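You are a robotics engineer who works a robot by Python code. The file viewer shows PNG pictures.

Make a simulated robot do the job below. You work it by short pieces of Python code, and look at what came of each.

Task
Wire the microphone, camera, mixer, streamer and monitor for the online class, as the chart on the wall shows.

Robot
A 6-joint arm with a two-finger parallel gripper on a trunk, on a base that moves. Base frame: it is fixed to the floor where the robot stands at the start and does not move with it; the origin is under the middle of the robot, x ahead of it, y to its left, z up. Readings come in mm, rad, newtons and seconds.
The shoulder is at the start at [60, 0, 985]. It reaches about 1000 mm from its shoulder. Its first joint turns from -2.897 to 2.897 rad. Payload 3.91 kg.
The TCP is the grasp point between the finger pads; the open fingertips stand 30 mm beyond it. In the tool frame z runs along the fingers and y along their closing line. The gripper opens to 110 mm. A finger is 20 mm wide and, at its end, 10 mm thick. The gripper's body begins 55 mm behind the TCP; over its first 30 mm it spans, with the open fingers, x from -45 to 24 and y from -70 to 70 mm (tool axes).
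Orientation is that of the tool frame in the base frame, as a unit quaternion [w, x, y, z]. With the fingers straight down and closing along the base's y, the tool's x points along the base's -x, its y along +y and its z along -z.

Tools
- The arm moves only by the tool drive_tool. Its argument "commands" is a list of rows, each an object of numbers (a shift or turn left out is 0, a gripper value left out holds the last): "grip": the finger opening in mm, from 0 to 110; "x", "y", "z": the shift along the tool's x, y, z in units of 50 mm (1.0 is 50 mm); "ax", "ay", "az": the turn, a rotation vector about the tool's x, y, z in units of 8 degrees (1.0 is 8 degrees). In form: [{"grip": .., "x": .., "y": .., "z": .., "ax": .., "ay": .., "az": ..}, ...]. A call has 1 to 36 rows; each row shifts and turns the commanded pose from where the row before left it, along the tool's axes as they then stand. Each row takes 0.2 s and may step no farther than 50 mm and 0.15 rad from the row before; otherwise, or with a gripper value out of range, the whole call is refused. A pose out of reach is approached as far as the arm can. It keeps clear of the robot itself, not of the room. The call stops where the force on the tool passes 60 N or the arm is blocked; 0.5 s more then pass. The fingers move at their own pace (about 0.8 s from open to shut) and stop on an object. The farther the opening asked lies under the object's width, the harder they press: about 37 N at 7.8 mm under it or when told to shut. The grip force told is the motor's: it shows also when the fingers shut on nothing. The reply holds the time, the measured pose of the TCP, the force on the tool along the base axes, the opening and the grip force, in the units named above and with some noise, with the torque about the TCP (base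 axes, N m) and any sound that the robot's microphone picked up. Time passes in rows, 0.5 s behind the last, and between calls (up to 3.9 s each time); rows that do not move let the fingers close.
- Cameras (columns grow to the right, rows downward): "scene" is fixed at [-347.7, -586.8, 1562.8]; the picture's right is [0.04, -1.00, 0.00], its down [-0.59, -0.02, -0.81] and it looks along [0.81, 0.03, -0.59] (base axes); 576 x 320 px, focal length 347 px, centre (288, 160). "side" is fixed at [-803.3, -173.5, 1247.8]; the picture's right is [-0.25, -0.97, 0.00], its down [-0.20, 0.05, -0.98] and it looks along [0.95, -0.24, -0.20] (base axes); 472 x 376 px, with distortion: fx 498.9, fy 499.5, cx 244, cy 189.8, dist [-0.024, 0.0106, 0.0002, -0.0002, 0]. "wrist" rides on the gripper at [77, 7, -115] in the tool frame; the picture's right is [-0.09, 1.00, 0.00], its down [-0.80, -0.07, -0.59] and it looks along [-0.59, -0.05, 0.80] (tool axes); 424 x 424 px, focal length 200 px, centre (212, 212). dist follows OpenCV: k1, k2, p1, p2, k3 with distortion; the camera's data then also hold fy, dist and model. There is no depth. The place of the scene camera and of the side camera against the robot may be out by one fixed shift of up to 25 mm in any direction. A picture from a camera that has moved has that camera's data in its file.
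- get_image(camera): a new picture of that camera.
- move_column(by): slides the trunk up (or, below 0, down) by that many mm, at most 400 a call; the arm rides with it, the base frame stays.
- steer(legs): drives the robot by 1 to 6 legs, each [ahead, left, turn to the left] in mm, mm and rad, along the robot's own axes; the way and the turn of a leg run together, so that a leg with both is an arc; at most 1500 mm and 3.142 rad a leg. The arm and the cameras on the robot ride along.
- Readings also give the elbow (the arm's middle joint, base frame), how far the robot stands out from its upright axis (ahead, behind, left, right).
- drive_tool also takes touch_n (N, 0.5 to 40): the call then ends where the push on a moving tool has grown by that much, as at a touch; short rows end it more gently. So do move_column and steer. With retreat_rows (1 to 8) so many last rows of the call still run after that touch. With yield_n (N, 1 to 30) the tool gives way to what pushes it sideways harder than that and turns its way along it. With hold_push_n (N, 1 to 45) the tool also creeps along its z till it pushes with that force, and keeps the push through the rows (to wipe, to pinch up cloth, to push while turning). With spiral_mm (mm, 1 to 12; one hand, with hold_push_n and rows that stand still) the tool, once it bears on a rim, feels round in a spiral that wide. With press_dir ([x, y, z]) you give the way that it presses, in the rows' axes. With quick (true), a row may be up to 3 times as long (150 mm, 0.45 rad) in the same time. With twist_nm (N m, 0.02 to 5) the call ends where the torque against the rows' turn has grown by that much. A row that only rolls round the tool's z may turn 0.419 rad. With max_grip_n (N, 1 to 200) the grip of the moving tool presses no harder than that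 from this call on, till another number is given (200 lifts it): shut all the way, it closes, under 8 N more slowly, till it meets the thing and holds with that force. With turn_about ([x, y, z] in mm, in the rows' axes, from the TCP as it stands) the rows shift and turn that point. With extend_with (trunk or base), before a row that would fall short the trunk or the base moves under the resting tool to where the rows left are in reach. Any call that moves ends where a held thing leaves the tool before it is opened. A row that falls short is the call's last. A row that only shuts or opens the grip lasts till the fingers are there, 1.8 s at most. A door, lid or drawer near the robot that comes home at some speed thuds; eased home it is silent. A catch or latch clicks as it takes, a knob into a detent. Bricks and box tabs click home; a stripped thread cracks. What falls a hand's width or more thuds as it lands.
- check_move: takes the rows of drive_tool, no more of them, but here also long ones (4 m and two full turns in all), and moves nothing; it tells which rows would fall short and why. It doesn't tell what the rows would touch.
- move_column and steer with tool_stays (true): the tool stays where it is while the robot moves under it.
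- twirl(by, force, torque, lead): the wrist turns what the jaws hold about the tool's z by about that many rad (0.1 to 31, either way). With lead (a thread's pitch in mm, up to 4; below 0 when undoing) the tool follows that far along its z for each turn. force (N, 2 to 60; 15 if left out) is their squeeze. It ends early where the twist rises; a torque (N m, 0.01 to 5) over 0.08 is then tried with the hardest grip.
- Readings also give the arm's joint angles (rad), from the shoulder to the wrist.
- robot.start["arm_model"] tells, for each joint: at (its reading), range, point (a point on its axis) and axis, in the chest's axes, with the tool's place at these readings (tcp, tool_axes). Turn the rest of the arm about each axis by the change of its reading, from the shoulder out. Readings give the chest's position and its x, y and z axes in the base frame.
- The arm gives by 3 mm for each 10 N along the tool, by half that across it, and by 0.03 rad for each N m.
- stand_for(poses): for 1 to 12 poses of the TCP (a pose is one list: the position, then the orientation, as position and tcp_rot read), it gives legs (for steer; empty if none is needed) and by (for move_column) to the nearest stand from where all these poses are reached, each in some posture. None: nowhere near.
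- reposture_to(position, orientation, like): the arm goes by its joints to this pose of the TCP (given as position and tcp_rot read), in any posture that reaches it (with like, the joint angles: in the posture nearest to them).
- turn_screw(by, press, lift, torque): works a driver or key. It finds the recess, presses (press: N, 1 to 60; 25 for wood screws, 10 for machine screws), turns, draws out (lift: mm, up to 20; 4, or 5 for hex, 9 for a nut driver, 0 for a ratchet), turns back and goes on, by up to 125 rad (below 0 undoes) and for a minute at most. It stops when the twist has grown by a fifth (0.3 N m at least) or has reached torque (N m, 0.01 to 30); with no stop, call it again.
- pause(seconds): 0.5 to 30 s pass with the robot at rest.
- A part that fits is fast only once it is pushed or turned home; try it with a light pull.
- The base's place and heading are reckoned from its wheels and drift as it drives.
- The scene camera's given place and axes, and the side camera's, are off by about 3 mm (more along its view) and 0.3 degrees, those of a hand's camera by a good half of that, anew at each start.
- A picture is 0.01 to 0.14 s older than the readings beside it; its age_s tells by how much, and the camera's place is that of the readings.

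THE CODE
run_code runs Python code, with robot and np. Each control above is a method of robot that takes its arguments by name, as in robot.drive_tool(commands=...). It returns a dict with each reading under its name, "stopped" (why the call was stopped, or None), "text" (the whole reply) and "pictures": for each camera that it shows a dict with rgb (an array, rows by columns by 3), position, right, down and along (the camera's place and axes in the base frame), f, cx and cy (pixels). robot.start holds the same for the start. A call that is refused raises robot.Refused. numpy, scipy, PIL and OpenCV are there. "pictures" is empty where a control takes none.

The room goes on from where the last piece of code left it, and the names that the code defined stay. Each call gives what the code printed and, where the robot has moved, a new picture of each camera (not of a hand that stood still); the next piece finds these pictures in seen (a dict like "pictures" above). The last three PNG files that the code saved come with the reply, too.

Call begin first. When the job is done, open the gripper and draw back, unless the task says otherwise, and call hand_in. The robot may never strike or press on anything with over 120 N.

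Request:
begin()

```text
The code runs in /workdir/runs/start0.
t: 0.0
position: [433.2, -66.1, 1107.5]
tcp_rot: [-0.001, 0.0, 1.0, -0.001]
contact_force: [-0.1, 0.2, 0.0]
moment: [0.06, 0.0, 0.0]
opening: 110.2
grip_force: 0.1
joint angles: [0.002, 0.173, 0.0, 1.55, 0.0, 1.419, -0.002]
elbow: [85.1, 0.4, 1416.9]
trunk travel left (down, up): [-400.0, 140.0]
robot x, y, heading: [0.6, 1.0, 0.001]
stands out: [479.0, 280.0, 280.0, 280.0]
chest position: [-0.8, -0.6, 985.0]
chest axes: [[1.0, 0.0, -0.0004], [0.0, 1.0, 0.0001], [0.0004, -0.0001, 1.0]]
at 0 s; pictures: scene, wrist, side
```

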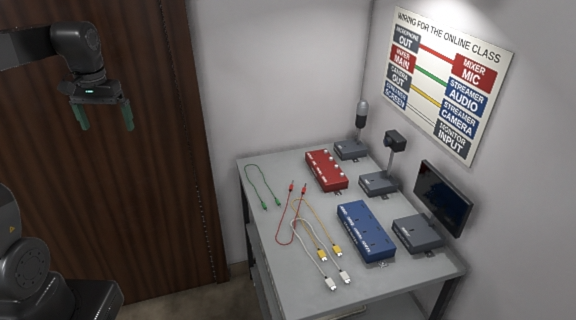

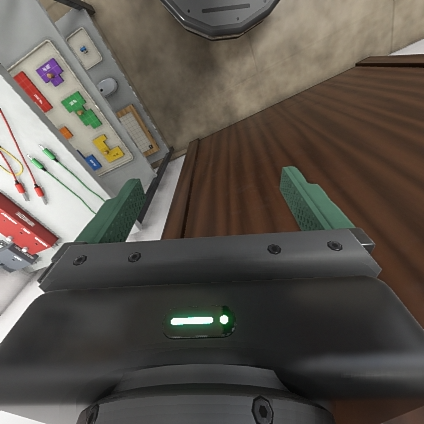

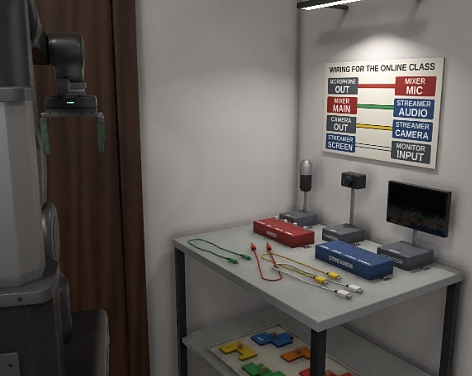

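```python
import cv2, json
from PIL import Image
print(robot.start.keys())
print(robot.start['text'] if 'text' in robot.start else '')
print(robot.start['arm_model'])
P=robot.start['pictures']
for k,v in P.items():
    print(k,{a:(b if a!='rgb' else b.shape) for a,b in v.items()})
def crop(rgb,x0,y0,x1,y1,s,name):
    im=Image.fromarray(np.asarray(rgb)[y0:y1,x0:x1].astype(np.uint8)).resize(((x1-x0)*s,(y1-y0)*s),Image.LANCZOS)
    im.save(name)
crop(P['scene']['rgb'],220,0,530,320,4,'a.png')
crop(P['side']['rgb'],160,40,472,376,4,'b.png')
```

```text
dict_keys(['stopped', 'text', 't', 'position', 'tcp_rot', 'contact_force', 'moment', 'opening', 'grip_force', 'joint angles', 'elbow', 'trunk travel left (down, up)', 'robot x, y, heading', 'stands out', 'chest position', 'chest axes', 'pictures', 'arm_model'])
t: 0.0
position: [433.2, -66.1, 1107.5]
tcp_rot: [-0.001, 0.0, 1.0, -0.001]
contact_force: [-0.1, 0.2, 0.0]
moment: [0.06, 0.0, 0.0]
opening: 110.2
grip_force: 0.1
joint angles: [0.002, 0.173, 0.0, 1.55, 0.0, 1.419, -0.002]
elbow: [85.1, 0.4, 1416.9]
trunk travel left (down, up): [-400.0, 140.0]
robot x, y, heading: [0.6, 1.0, 0.001]
stands out: [479.0, 280.0, 280.0, 280.0]
chest position: [-0.8, -0.6, 985.0]
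chest axes: [[1.0, 0.0, -0.0004], [0.0, 1.0, 0.0001], [0.0004, -0.0001, 1.0]]
{'at': [0.00192, 0.17314, 0.0, 1.54933, 0.0, 1.41913, -0.00192], 'range': [[-2.86234, 2.86234], [-1.46608, 2.05949], [0.0, 0.0], [0.03491, 2.6529], [-2.86234, 2.86234], [-2.00713, 2.00713], [-3.00197, 3.00197]], 'point': [[59.7, 0.1, -179.9], [59.6, 0.1, 0.1], [81.8, 0.1, 127.2], [84.3, 0.1, 432.3], [190.6, -0.1, 365.5], [432.5, -65.7, 328.6], [432.5, -65.7, 258.6]], 'axis': [[0.0004, -0.0001, -1.0], [0.002, 1.0, -0.0001], [0.0, 0.0, 0.0], [0.002, 1.0, -0.0001], [0.9886, -0.002, -0.1507], [0.002, 1.0, -0.0001], [0.0004, -0.0001, -1.0]], 'slides': [False, False, False, False, False, False, False], 'tcp': [432.6, -65.7, 123.6], 'tool_axes': [[-1.0, 0.0, -0.0004], [0.0, 1.0, -0.0001], [0.0004, -0.0001, -1.0]]}
scene {'position': array([-347.7, -586.8, 1562.8]), 'right': array([ 0.04  , -0.9992,  0.    ]), 'down': array([-0.5859, -0.0234, -0.8101]), 'along': array([ 0.8094,  0.0324, -0.5863]), 'f': 347.1, 'cx': 288.0, 'cy': 160.0, 'age_s': 0.037, 'rgb': (320, 576, 3)}
wrist {'position': array([ 353.1,  -58.3, 1221. ]), 'right': array([ 8.840e-02,  9.961e-01, -3.000e-04]), 'down': array([ 0.8009, -0.0708,  0.5945]), 'along': array([ 0.5922, -0.0528, -0.8041]), 'f': 199.5, 'cx': 212.0, 'cy': 212.0, 'age_s': 0.024, 'rgb': (424, 424, 3)}
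side {'position': array([-803.3, -173.5, 1247.8]), 'right': array([-0.2453, -0.9694,  0.    ]), 'down': array([-0.198 ,  0.0501, -0.9789]), 'along': array([ 0.949 , -0.2401, -0.2043]), 'f': 498.9, 'cx': 244.0, 'cy': 189.8, 'fy': 499.5, 'dist': array([-0.024 ,  0.0106,  0.0002, -0.0002,  0.    ]), 'model': 'radial', 'age_s': 0.023, 'rgb': (376, 472, 3)}
at 0 s; pictures: a.png, b.png
```

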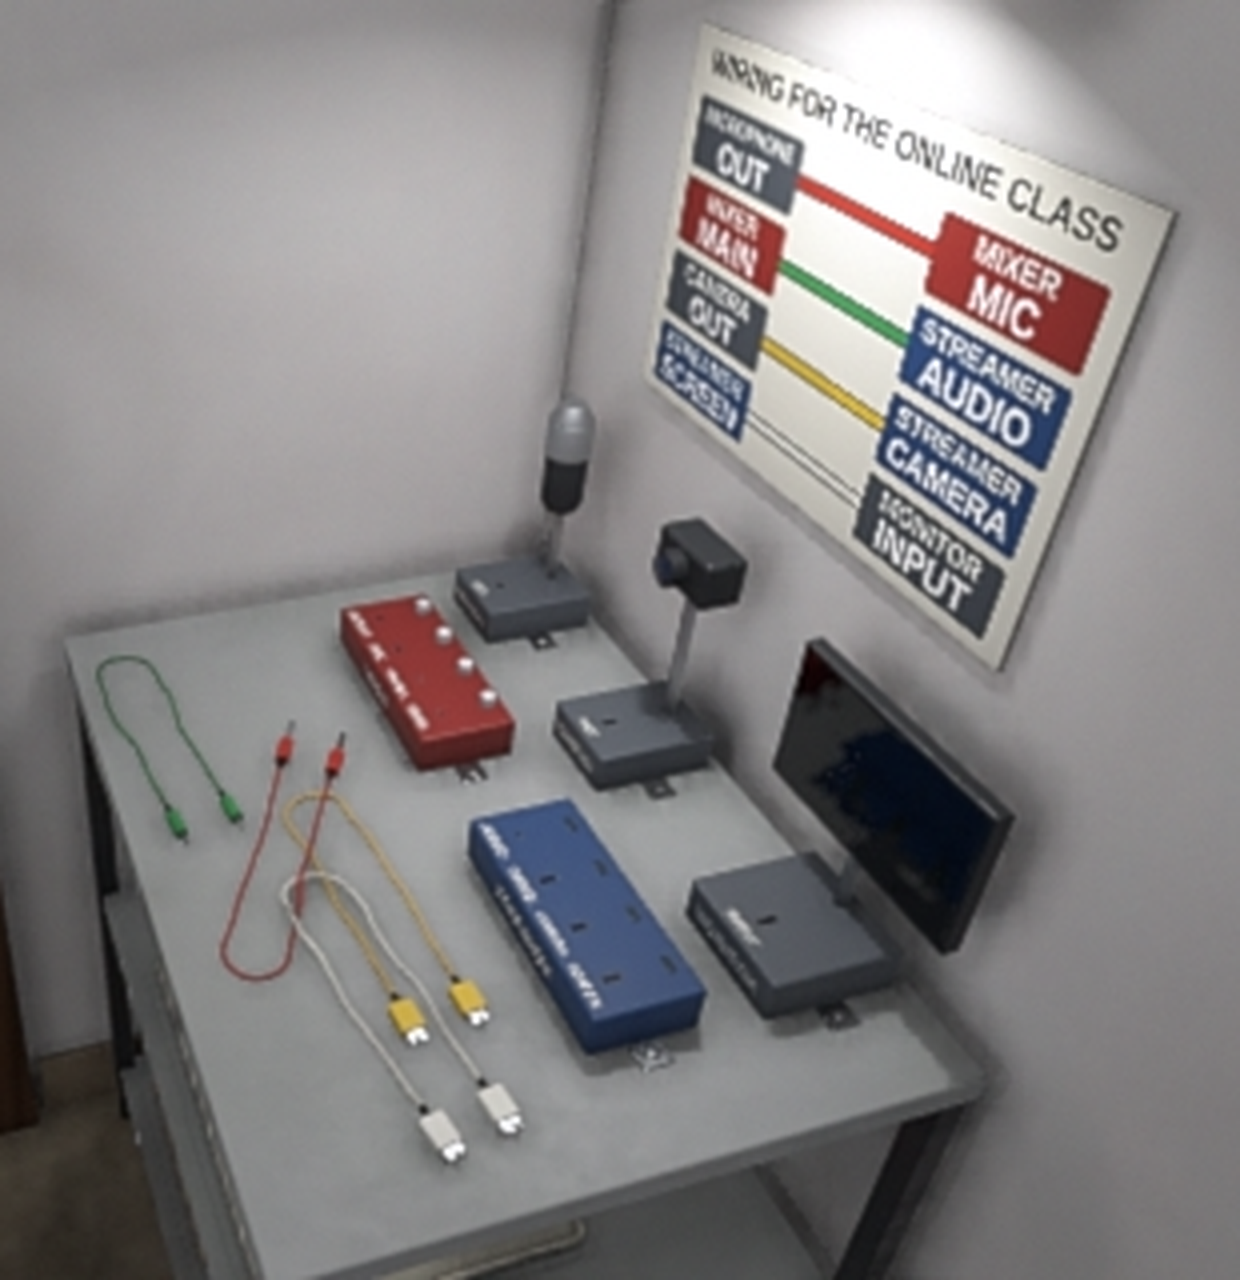

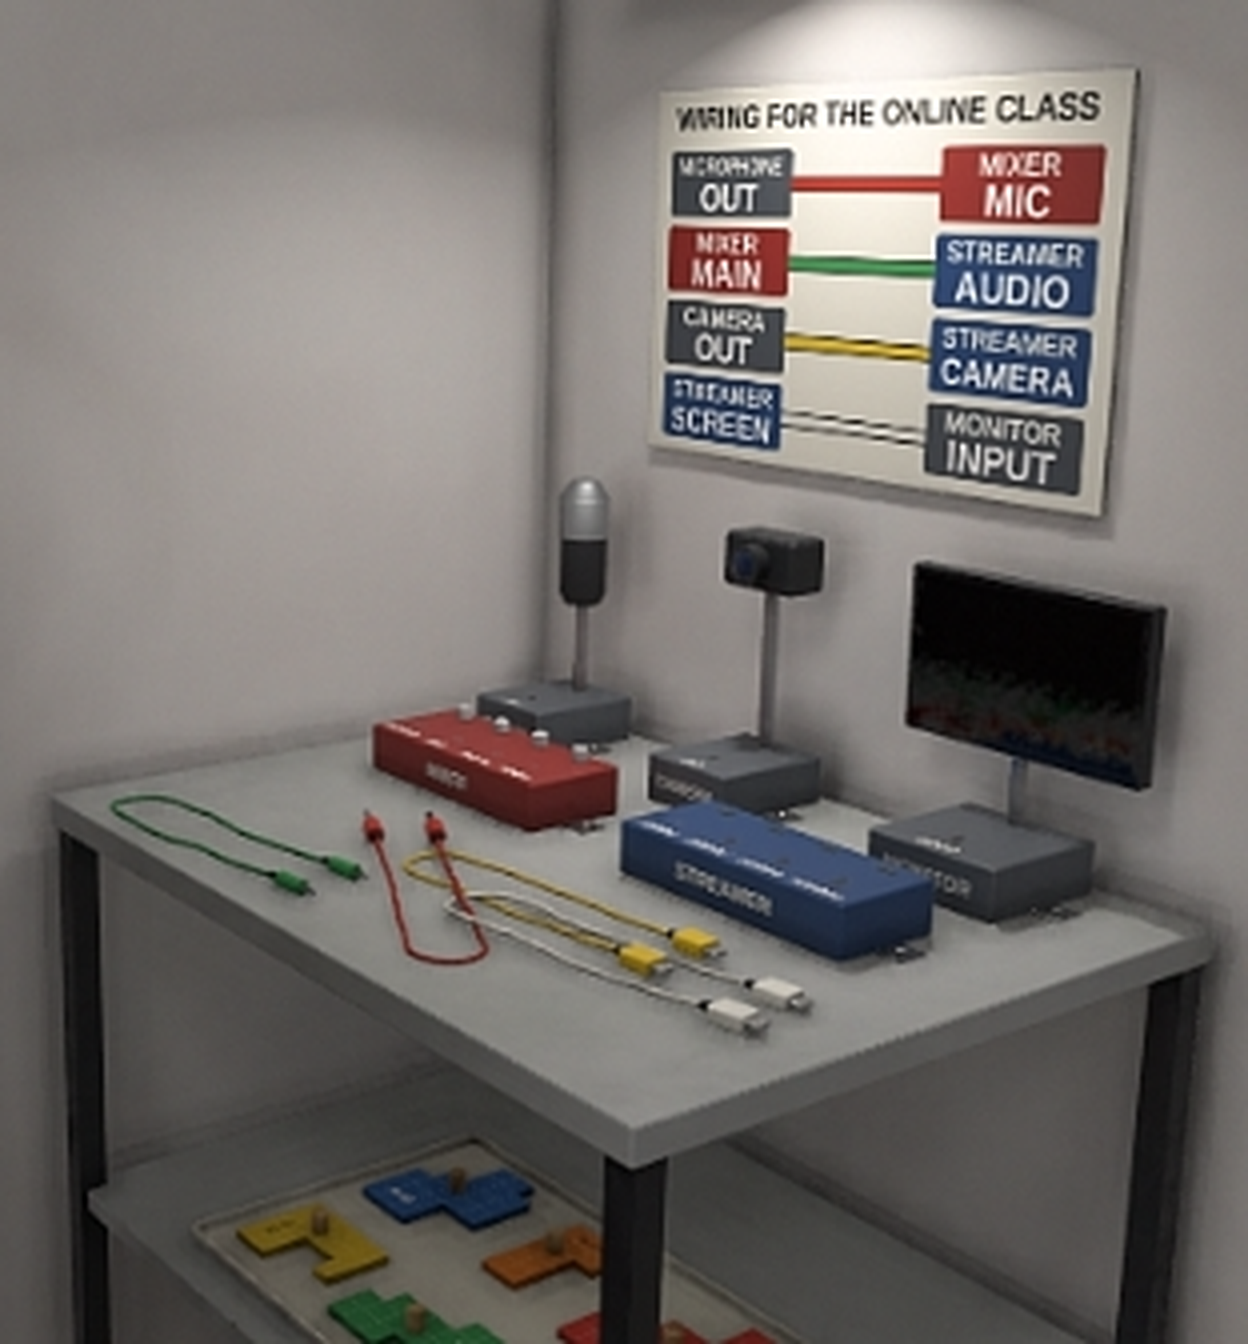

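```python
from scipy.spatial.transform import Rotation as Rot
np.set_printoptions(precision=3,suppress=True,linewidth=160)
def ray(c,u,v):
    if 'dist' in c and c['dist'] is not None:
        K=np.array([[c['f'],0,c['cx']],[0,c.get('fy',c['f']),c['cy']],[0,0,1.]])
        x,y=cv2.undistortPoints(np.array([[[u,v]]],float),K,np.array(c['dist']))[0,0]
    else:
        x=(u-c['cx'])/c['f'];y=(v-c['cy'])/c['f']
    d=np.array(c['right'])*x+np.array(c['down'])*y+np.array(c['along'])
    return np.array(c['position'],float),d/np.linalg.norm(d)
def tri(obs):
    A=np.zeros((3,3));b=np.zeros(3);rs=[]
    for c,u,v in obs:
        o,d=ray(c,u,v);M=np.eye(3)-np.outer(d,d);A+=M;b+=M@o;rs.append((o,M))
    p=np.linalg.solve(A,b)
    return p,[round(float(np.linalg.norm(M@(p-o))),2) for o,M in rs]
def onz(c,u,v,z):
    o,d=ray(c,u,v);return o+d*(z-o[2])/d[2]
def proj(c,p):
    p=np.asarray(p,float)-np.array(c['position']);z=p@np.array(c['along']);x=p@np.array(c['right'])/z;y=p@np.array(c['down'])/z
    if 'dist' in c:
        k1,k2,p1,p2,k3=c['dist'];r2=x*x+y*y;s=1+k1*r2+k2*r2*r2+k3*r2**3
        x,y=x*s+2*p1*x*y+p2*(r2+2*x*x),y*s+p1*(r2+2*y*y)+2*p2*x*y
    return np.stack([c['cx']+c['f']*x,c['cy']+c.get('fy',c['f'])*y],-1)
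S0=P['scene'];D0=P['side']
pts={'tableFL':((65,638),(52,795)),'tableBR':((985,1080),(1212,928)),'mictop':((572,398),(585,478)),
'g1':((177,822),(291,882)),'g2':((231,808),(345,868)),'r1':((286,748),(373,827)),'r2':((335,760),(435,828)),
'y1':((407,1017),(640,958)),'y2':((467,998),(695,940)),'w1':((440,1132),(735,1015)),'w2':((497,1103),(778,993)),
'strFR':((587,1020),(845,908)),'strFL':((470,820),(622,820)),'strBR':((704,992),(933,880)),'mixFL':((342,608),(374,724)),'mixFR':((418,742),(527,790)),
'monTR':((1012,818),(1165,607)),'monTL':((812,641),(916,563)),'camtop':((700,540),(775,532)),'mon_in':((767,919),(955,838)),'mic_out':((500,585),(532,698)),
'chartTL':((703,22),(660,92)),'chartBR':((1000,670),(1103,515))}
for k,(a,b) in pts.items():
    print(k,*tri([(S0,220+a[0]/4,a[1]/4),(D0,160+b[0]/4,40+b[1]/4)]))
```

```text
tableFL [ 762.338 -333.964  757.987] [3.52, 3.52]
tableBR [  265.104 -1048.343   762.917] [2.21, 2.21]
mictop [ 834.547 -816.007  991.935] [1.52, 1.52]
g1 [ 495.177 -471.876  765.442] [2.82, 2.82]
g2 [ 513.436 -515.724  765.819] [2.73, 2.73]
r1 [ 591.804 -558.715  767.474] [3.66, 3.66]
r2 [ 575.424 -602.426  768.709] [3.14, 3.14]
y1 [ 300.708 -654.46   766.722] [3.28, 3.28]
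y2 [ 317.422 -698.755  768.477] [2.49, 2.49]
w1 [ 206.504 -673.776  766.6  ] [1.64, 1.64]
w2 [ 230.284 -713.293  766.592] [1.55, 1.55]
strFR [ 272.66  -776.585  800.561] [0.62, 0.62]
strFL [ 470.026 -709.581  800.15 ] [2.71, 2.71]
strBR [ 302.145 -859.14   800.541] [2.11, 2.11]
mixFL [ 767.635 -607.389  798.115] [3.74, 3.74]
mixFR [ 570.825 -673.314  794.967] [2.57, 2.57]
monTR [  295.008 -1012.45    977.087] [1.96, 1.96]
monTL [ 482.74  -941.636  974.161] [3.82, 3.82]
camtop [ 610.162 -888.977  978.495] [1.62, 1.62]
mon_in [ 372.245 -918.635  801.273] [3.04, 3.04]
mic_out [ 811.327 -764.259  799.915] [3.63, 3.63]
chartTL [ 820.92  -872.113 1321.533] [3.87, 3.87]
chartBR [  385.577 -1025.373  1022.732] [2.31, 2.31]
at 0 s; pictures: none, as the robot has not moved
```

```python
th=np.radians(18.8)
U=np.array([np.cos(th),np.sin(th),0]);V=np.array([np.sin(th),-np.cos(th),0]);Z=np.array([0,0,1.])
def uv(p): p=np.asarray(p,float);return np.stack([p@U,p@V,p@Z],-1)
def xyz(u,v,z): return u*U+v*V+z*Z
for px in [(215,286),(150,300),(240,275),(228,281)]:
    print(px,uv(onz(S0,*px,0)))
for px in [(160+52/4,40+795/4),(160+635/4,40+1128/4),(160+1212/4,40+928/4)]:
    print(uv(onz(D0,*px,760)))
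for k,(a,b) in pts.items():
    print(k,uv(tri([(S0,220+a[0]/4,a[1]/4),(D0,160+b[0]/4,40+b[1]/4)])[0]))
crop(S0['rgb'],0,0,288,320,4,'a.png')
crop(P['wrist']['rgb'],0,0,424,424,3,'b.png')
```

```text
(215, 286) [604.25  386.681   0.   ]
(150, 300) [616.344  69.887   0.   ]
(240, 275) [633.124 520.902  -0.   ]
(228, 281) [614.753 454.839   0.   ]
[616.016 559.699 760.   ]
[-86.834 567.346 760.   ]
[ -80.415 1084.04   760.   ]
tableFL [614.041 561.822 757.987]
tableBR [ -86.884 1077.848  762.917]
mictop [ 527.053 1041.418  991.935]
g1 [316.69  606.28  765.442]
g2 [319.844 653.672 765.819]
r1 [380.176 719.625 767.474]
r2 [350.584 755.726 768.709]
y1 [ 73.755 716.452 766.722]
y2 [ 75.302 763.77  768.477]
w1 [-21.648 704.379 766.6  ]
w2 [-11.872 749.45  766.592]
strFR [  7.847 823.023 800.561]
strFL [216.276 823.197 800.15 ]
strBR [  9.154 910.675 800.541]
mixFL [530.941 822.367 798.115]
mixFR [323.385 821.349 794.967]
monTR [ -47.009 1053.506  977.087]
monTL [ 153.529 1046.97   974.161]
camtop [ 291.123 1038.183  978.495]
mon_in [ 56.341 989.587 801.273]
mic_out [521.747 984.948 799.915]
chartTL [ 496.071 1090.139 1321.533]
chartBR [  34.564 1094.927 1022.732]
at 0 s; pictures: a.png, b.png
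```

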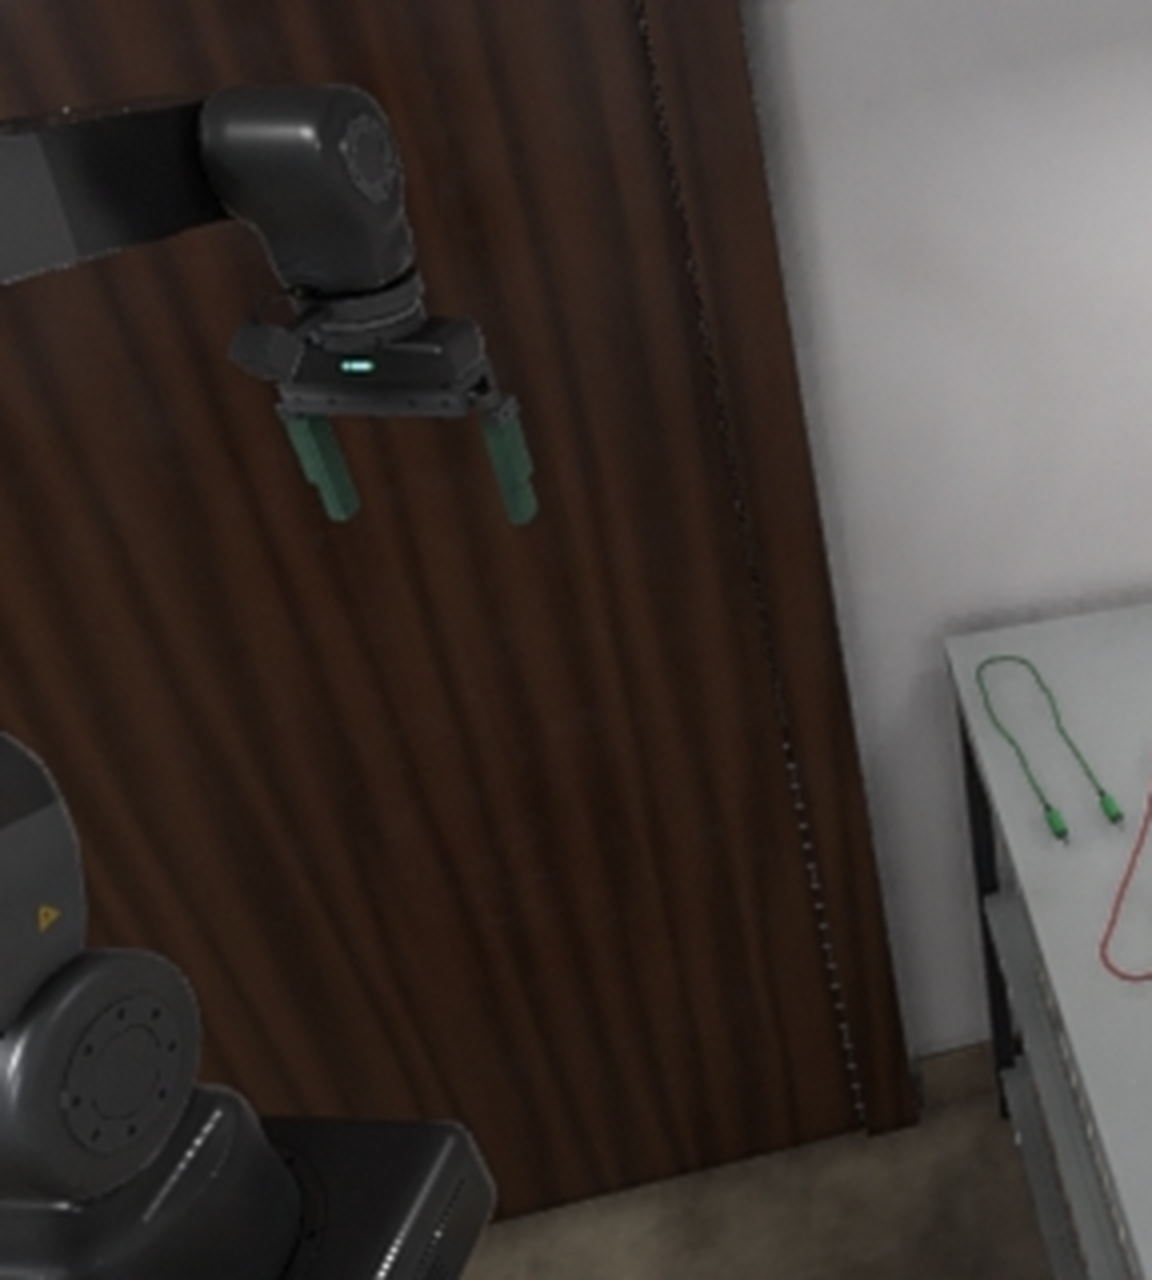

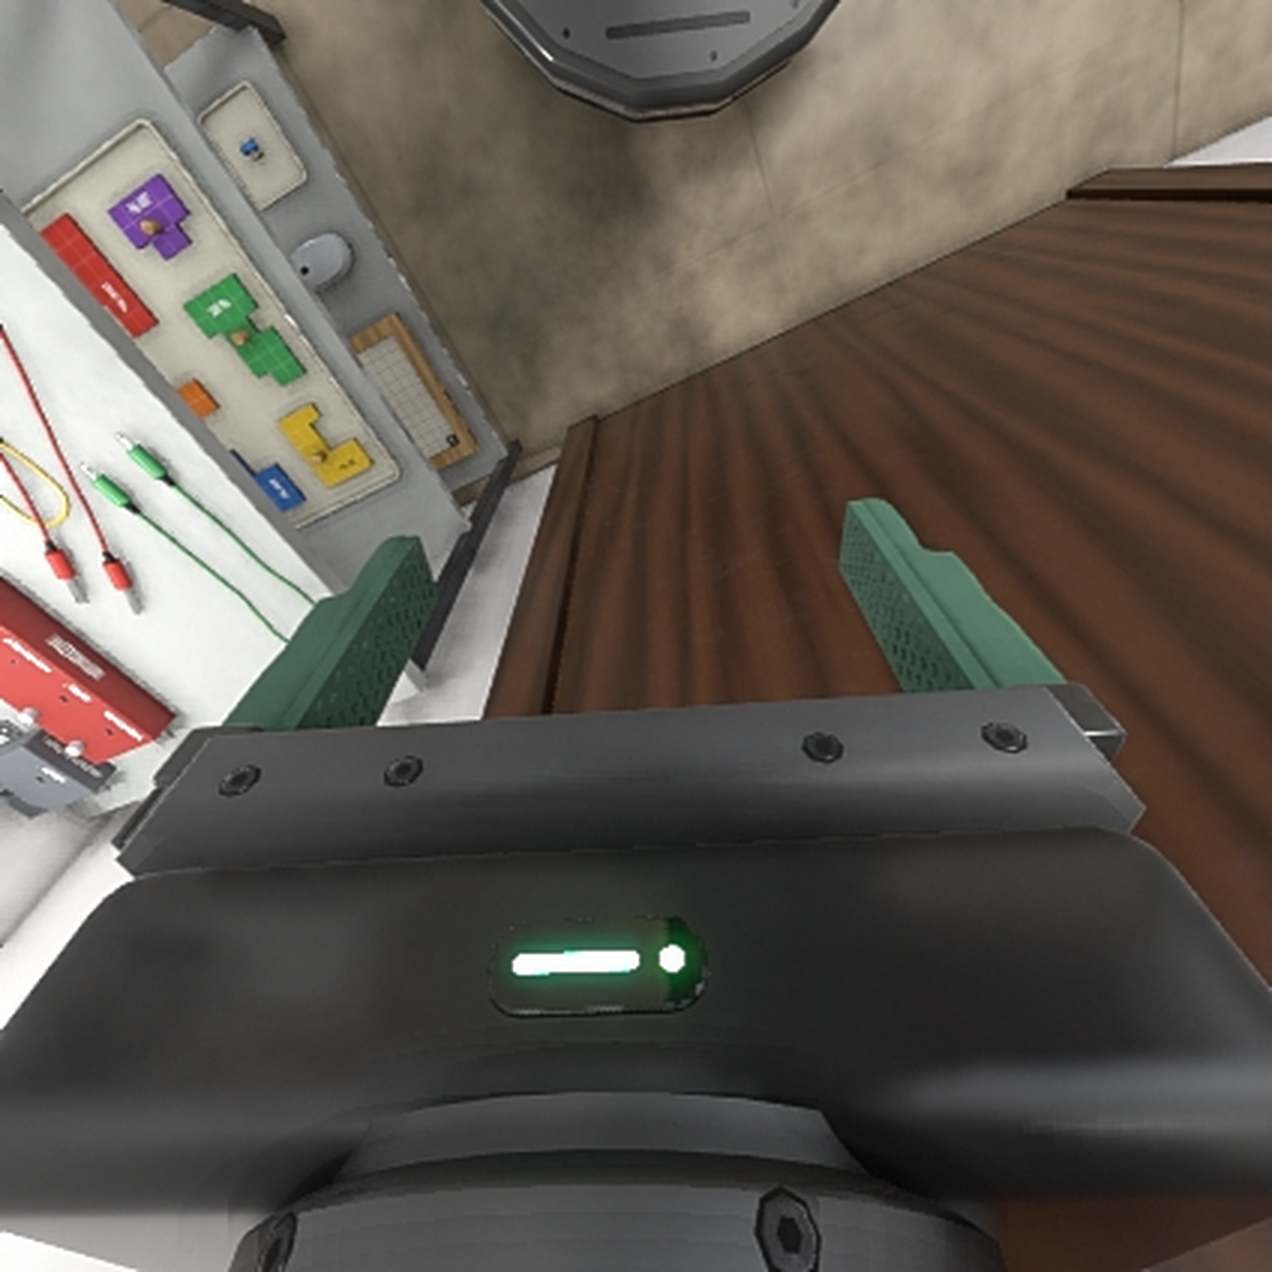

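```python
r=robot.steer(legs=[[0,0,-1.2425],[190,220,0]])
print(r['text'])
```

```text
t: 5.3
position: [327.2, -555.3, 1108.3]
tcp_rot: [-0.001, 0.597, 0.803, 0.0]
contact_force: [0.2, 0.1, 0.4]
moment: [-0.03, 0.01, -0.01]
opening: 110.2
grip_force: 0.1
joint angles: [0.002, 0.173, 0.0, 1.55, 0.0, 1.419, -0.002]
elbow: [289.4, -199.5, 1417.0]
trunk travel left (down, up): [-400.0, 140.0]
robot x, y, heading: [267.2, -119.7, -1.274]
stands out: [479.0, 280.0, 280.0, 280.0]
chest position: [266.8, -120.4, 985.4]
chest axes: [[0.2886, -0.9575, -0.0005], [0.9575, 0.2886, 0.0], [0.0001, -0.0005, 1.0]]
at 5 s; pictures: scene, wrist, side
```

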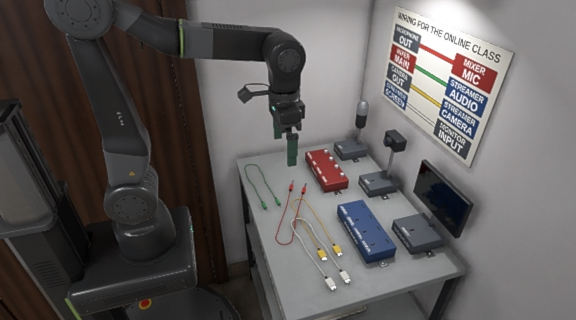

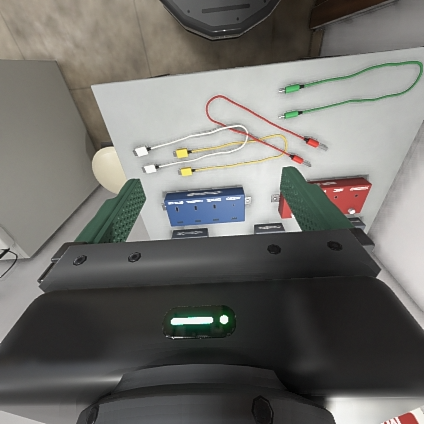

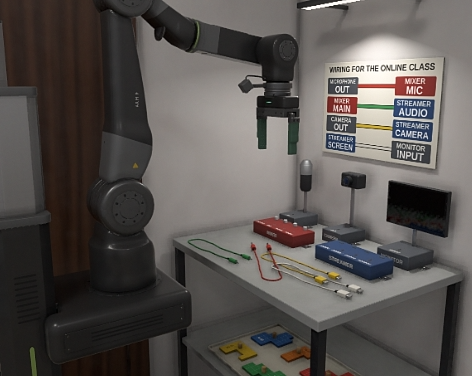

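```python
from scipy.optimize import least_squares
AM=robot.start['arm_model']
AT=np.array(AM['at']);PT=np.array(AM['point']);AX=np.array(AM['axis']);RG=np.array(AM['range'])
last=r
def q2R(q): return Rot.from_quat([q[1],q[2],q[3],q[0]]).as_matrix()
def R2q(R):
    q=Rot.from_matrix(R).as_quat();return [float(q[3]),float(q[0]),float(q[1]),float(q[2])]
def pose(r=None):
    r=r or last
    return np.array(r['position'],float),q2R(r['tcp_rot'])
def fk(q,r=None,full=False):
    r=r or last
    Rc=np.array(r['chest axes']).T;pc=np.array(r['chest position'],float)
    R=np.eye(3);t=np.zeros(3);js=[]
    for i in range(7):
        js.append(pc+Rc@(R@PT[i]+t))
        if i==2: continue
        a=AX[i]/np.linalg.norm(AX[i]);Ri=Rot.from_rotvec(a*(q[i]-AT[i])).as_matrix()
        t=t+R@(PT[i]-Ri@PT[i]);R=R@Ri
    p=pc+Rc@(R@np.array(AM['tcp'])+t);Rt=Rc@R@np.array(AM['tool_axes']).T
    return (p,Rt,np.array(js)) if full else (p,Rt)
IDX=[0,1,3,4,5,6]
def ik(p,R,q0=None,lim=True):
    q0=np.array(last['joint angles'] if q0 is None else q0,float)
    def f(x):
        q=np.zeros(7);q[IDX]=x;pp,RR=fk(q)
        return np.r_[(pp-p)/200,Rot.from_matrix(RR@R.T).as_rotvec()]
    x0=q0[IDX]
    if lim:
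        x0=np.clip(x0,RG[IDX,0]+1e-3,RG[IDX,1]-1e-3)
        s=least_squares(f,x0,bounds=(RG[IDX,0],RG[IDX,1]))
    else: s=least_squares(f,x0,method='lm')
    q=np.zeros(7);q[IDX]=s.x
    return q,float(np.linalg.norm(s.fun))
print(fk(last['joint angles']),pose())
def rows_between(p0,R0,p1,R1,step=30,astep=0.1,nmin=1):
    rv=Rot.from_matrix(R0.T@R1).as_rotvec();n=int(max(nmin,np.ceil(np.linalg.norm(p1-p0)/step),np.ceil(np.linalg.norm(rv)/astep)))
    rows=[];Rc=R0
    for i in range(n):
        d=Rc.T@(p1-p0)/n/50;a=rv/n/np.radians(8)
        rows.append(dict(x=float(d[0]),y=float(d[1]),z=float(d[2]),ax=float(a[0]),ay=float(a[1]),az=float(a[2])))
        Rc=Rc@Rot.from_rotvec(rv/n).as_matrix()
    return rows
def brief(r=None):
    r=r or last;p,R=pose(r)
    extra=[l for l in r['text'].split('\n') if not any(l.startswith(k) for k in ['t:','position','tcp_rot','contact_force:','moment','opening','grip_force','joint angles','elbow','trunk','robot x','stands','chest'])]
    print('t',r['t'],'uvz',uv(p).round(1),'F',uv(r['contact_force']).round(1),'M',uv(r['moment']).round(2),'open',r['opening'],'gf',r['grip_force'],'q',np.round(r['joint angles'],2),'stop',r['stopped'],extra)
def drive(rows,**kw):
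    global last
    last=robot.drive_tool(commands=rows,**kw);return last
def goto(p1,R1=None,grip=None,step=30,astep=0.1,nmin=1,quiet=False,**kw):
    p0,R0=pose();R1=R0 if R1 is None else R1
    rows=rows_between(p0,R0,np.asarray(p1,float),R1,step,astep,nmin)
    if grip is not None: rows[0]['grip']=float(grip)
    for i in range(0,len(rows),36):
        r=drive(rows[i:i+36],**kw)
        if r['stopped']: break
    if not quiet: brief()
    return last
def toolR(h,tilt,camup):
    # h: horizontal heading (uv angle, deg; 0=+u, 90=+v) the fingers lean toward; tilt from vertical
    hv=np.cos(np.radians(h))*U+np.sin(np.radians(h))*V;t=np.radians(tilt)
    z=np.sin(t)*hv-np.cos(t)*Z;x=np.cos(t)*hv+np.sin(t)*Z
    if not camup: x=-x
    return np.stack([x,np.cross(z,x),z],1)
def path_q(p1,R1,p0=None,R0=None,q0=None,n=12):
    if p0 is None: p0,R0=pose()
    q=np.array(last['joint angles'] if q0 is None else q0);rv=Rot.from_matrix(R0.T@R1).as_rotvec();out=[]
    for s in np.linspace(0,1,n+1)[1:]:
        q,e=ik(p0+(p1-p0)*s,R0@Rot.from_rotvec(rv*s).as_matrix(),q,lim=False);out.append(q)
    return np.array(out)
for name,p,R in [('ins mic',xyz(522,985,850),toolR(90,45,False)),('ins mon',xyz(56,990,850),toolR(90,45,False)),('ins mix',xyz(450,850,850),toolR(90,45,False)),('ins str',xyz(50,850,850),toolR(90,45,False)),
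  ('pick w',xyz(0,704,790),toolR(180,45,True)),('pick g',xyz(335,606,790),toolR(180,45,True)),('pick r',xyz(370,710,790),toolR(30,45,True))]:
    qs=path_q(p,R,n=20);print(name,qs[-1],'min',qs.min(0),'max',qs.max(0))
print(RG.T)
```

```text
(array([ 328.666, -553.452, 1108.603]), array([[-0.289,  0.957, -0.   ],
       [ 0.958,  0.289,  0.   ],
       [ 0.   , -0.   , -1.   ]])) (array([ 327.2, -555.3, 1108.3]), array([[-0.288,  0.958, -0.002],
       [ 0.958,  0.288,  0.001],
       [ 0.002, -0.001, -1.   ]]))
ins mic [-0.57   1.138  0.     1.099 -1.109  0.415  1.469] min [-0.57   0.2    0.     1.099 -1.109  0.408  0.045] max [-0.046  1.138  0.     1.58  -0.002  1.344  1.469]
ins mon [ 0.129  1.019  0.     1.111  0.467  0.259 -0.57 ] min [ 0.015  0.211  0.     1.111  0.     0.259 -0.57 ] max [ 0.129  1.019  0.     1.547  0.467  1.346 -0.016]
ins mix [-0.465  0.893  0.     1.678 -2.066  0.341  2.405] min [-0.472  0.186  0.     1.574 -2.066  0.249  0.036] max [-0.037  0.893  0.     1.816 -0.002  1.343  2.405]
ins str [ 0.264  0.814  0.     1.484  1.209  0.225 -1.416] min [ 0.017  0.195  0.     1.484  0.     0.216 -1.416] max [ 0.264  0.814  0.     1.675  1.209  1.344 -0.018]
pick w [ 0.086  0.961  0.     1.863 -1.375  0.797 -0.447] min [-0.013  0.212  0.     1.561 -1.375  0.797 -0.568] max [ 0.086  0.961  0.     1.863 -0.034  1.399 -0.075]
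pick g [-0.816  0.949  0.     1.834 -0.613  1.061 -0.289] min [-0.816  0.194  0.     1.581 -0.613  1.061 -0.289] max [-0.038  0.949  0.     1.861 -0.033  1.399 -0.031]
pick r [-0.125  0.862  0.     1.742  1.55   0.617  0.809] min [-0.125  0.205  0.     1.555  0.041  0.617  0.093] max [-0.003  0.862  0.     1.742  1.55   1.405  0.937]
[[-2.862 -1.466  0.     0.035 -2.862 -2.007 -3.002]
 [ 2.862  2.059  0.     2.653  2.862  2.007  3.002]]
at 5 s; pictures: none, as the robot has not moved
```

```python
shots={}
def snap(name,cam='wrist',settle=True):
    global last
    if settle: last=robot.pause(seconds=0.5)
    r=robot.get_image(camera=cam);c=dict(r['pictures'][cam]);c['tcp']=pose(r) if 'position' in r else pose();c['opening']=r.get('opening');shots[name]=c;return c
def ortho(c,u0,u1,v0,v1,z,s,name=None,grid=0):
    # picture as seen from the robot: +u to the left, +v up
    us=np.arange(u1,u0,-1/s)-0.5/s;vs=np.arange(v1,v0,-1/s)-0.5/s
    uu,vv=np.meshgrid(us,vs);Pw=uu[...,None]*U+vv[...,None]*V+z*Z
    px=proj(c,Pw).astype(np.float32)-0.5
    im=cv2.remap(np.asarray(c['rgb']).astype(np.uint8),px[...,0],px[...,1],cv2.INTER_CUBIC)
    im=np.ascontiguousarray(im)
    if grid:
        for u in np.arange(np.ceil(u0/grid)*grid,u1,grid):
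            x=int(round((u1-u)*s));cv2.line(im,(x,0),(x,8),(255,0,255),1);cv2.putText(im,'%d'%u,(x-12,20),0,0.4,(255,0,255),1)
            for v in np.arange(np.ceil(v0/grid)*grid,v1,grid):
                cv2.circle(im,(x,int(round((v1-v)*s))),1,(255,0,255),-1)
        for v in np.arange(np.ceil(v0/grid)*grid,v1,grid):
            y=int(round((v1-v)*s));cv2.line(im,(0,y),(8,y),(255,0,255),1);cv2.putText(im,'%d'%v,(10,y+4),0,0.4,(255,0,255),1)
    if name: Image.fromarray(im).save(name)
    return im
Rd=toolR(90,0,False)
goto(xyz(220,730,900),Rd);c=snap('s1');crop(c['rgb'],0,0,424,250,3,'a.png')
goto(xyz(40,780,860),Rd);c=snap('s2');crop(c['rgb'],0,0,424,250,3,'b.png')
ortho(shots['s1'],-60,460,560,820,762,2.5,'c.png',50)
print(c.keys())
```

```text
t 8.2 uvz [220.  727.1 900.3] F [-0.2 -0.6  0. ] M [0.02 0.02 0.01] open 110.2 gf 0.1 q [-0.19  0.62  0.    1.61  0.    0.92  0.16] stop None ["joints allow a turn about the tool's z of: [2.793, -3.142]"]
t 11.3 uvz [ 41.6 782.9 860.1] F [-0.3  0.2 -0.5] M [-0.    0.01  0.02] open 110.2 gf 0.1 q [ 0.16  0.82  0.    1.37  0.    0.96 -0.19] stop None ["joints allow a turn about the tool's z of: [3.142, -2.793]"]
dict_keys(['position', 'right', 'down', 'along', 'f', 'cx', 'cy', 'age_s', 'rgb', 'tcp', 'opening'])
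at 12 s; pictures: scene, wrist, side, a.png, b.png, c.png
```

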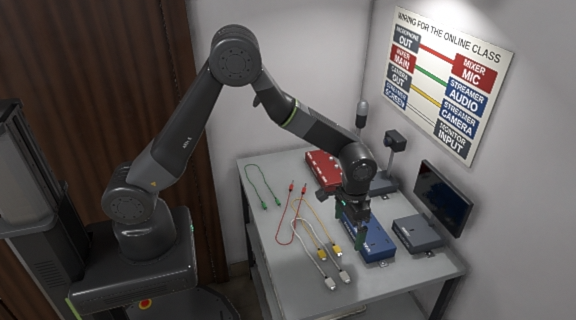

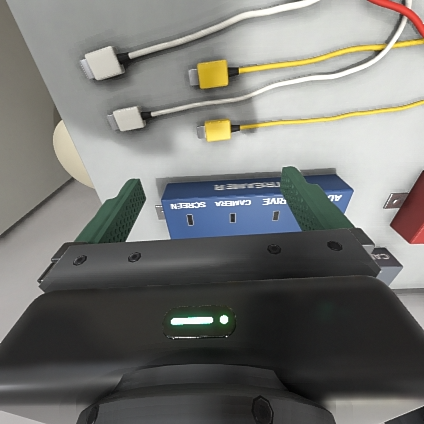

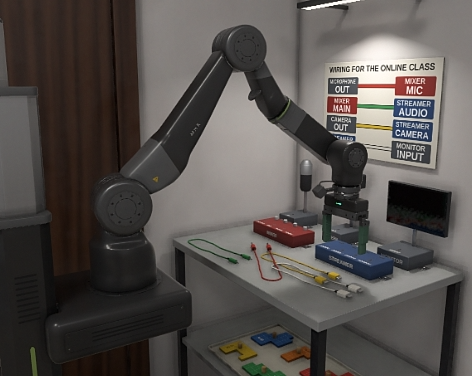

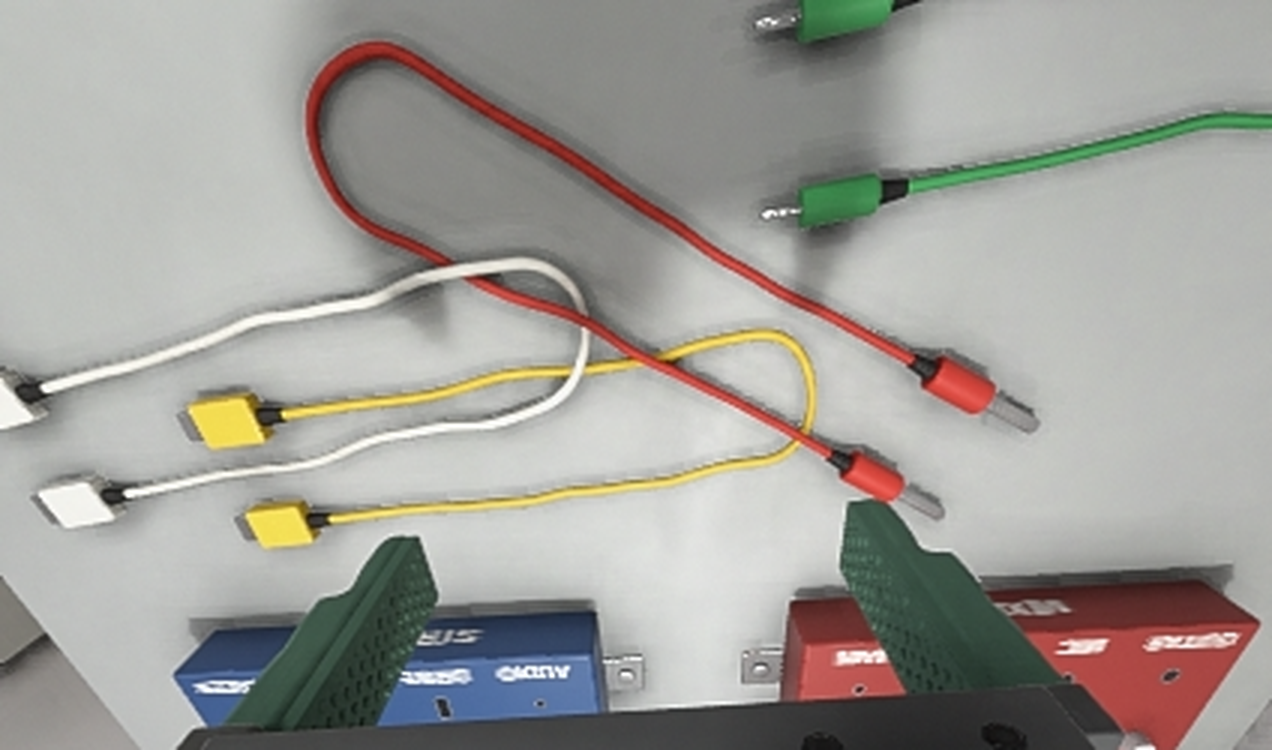

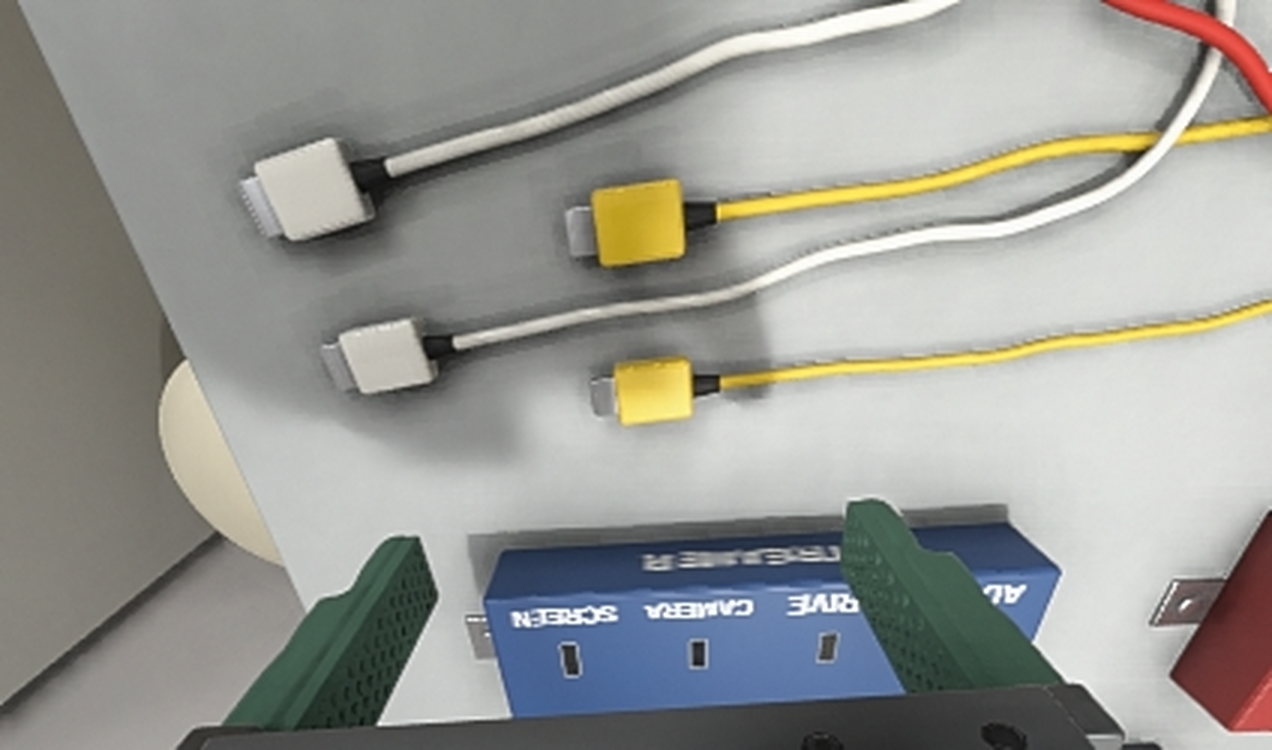

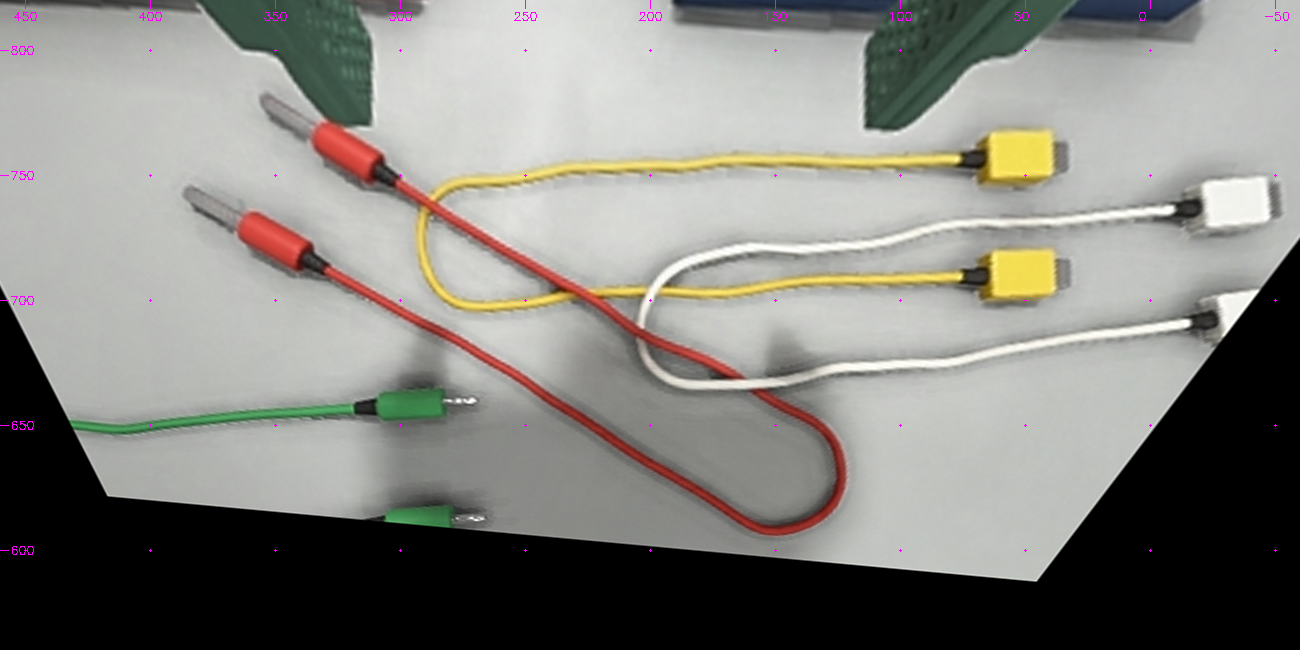

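```python
goto(xyz(40,780,900),Rd,quiet=True)
goto(xyz(40,915,900),Rd);c=snap('s3')
goto(xyz(130,915,900),Rd);c=snap('s4')
goto(xyz(260,905,910),Rd);c=snap('s5')
goto(xyz(370,905,910),Rd);c=snap('s6')
goto(xyz(450,905,910),Rd);c=snap('s7')
ortho(shots['s3'],-80,220,790,1080,800,4,'a.png',50)
ortho(shots['s5'],110,410,790,1080,800,4,'b.png',50)
ortho(shots['s7'],290,590,790,1080,800,4,'c.png',50)
```

```text
t 14.1 uvz [ 39.1 914.3 900.7] F [ 0.9 -0.7  0.8] M [-0.04 -0.01 -0.01] open 110.2 gf 0.1 q [ 0.12  1.02  0.    0.83  0.    1.3  -0.16] stop None ["joints allow a turn about the tool's z of: [3.142, -2.793]"]
t 15.8 uvz [130.2 918.  900.4] F [ 0.2 -1.   1.2] M [0.02 0.01 0.03] open 110.2 gf 0.1 q [-0.01  0.98  0.    0.9  -0.    1.25 -0.02] stop None ["joints allow a turn about the tool's z of: [2.967, -2.967]"]
t 18.5 uvz [260.7 906.4 910.5] F [0.2 0.6 0.7] M [-0.02 -0.01 -0.01] open 110.2 gf 0.1 q [-0.21  0.94  0.    0.95  0.    1.25  0.18] stop None ["joints allow a turn about the tool's z of: [2.793, -3.142]"]
t 20.3 uvz [369.3 904.6 908.2] F [ 0.7 -0.2 -0.7] M [ 0.04 -0.01 -0.01] open 110.2 gf 0.2 q [-0.38  0.98  0.    0.88 -0.    1.28  0.34] stop None ["joints allow a turn about the tool's z of: [2.618, -3.316]"]
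t 21.9 uvz [452.7 904.2 910.9] F [ 0.4 -0.6  0.7] M [-0.03 -0.    0.05] open 110.2 gf 0.0 q [-0.49  1.03  0.    0.77 -0.    1.33  0.46] stop None ["joints allow a turn about the tool's z of: [2.443, -3.316]"]
at 22 s; pictures: scene, wrist, side, a.png, b.png, c.png
```

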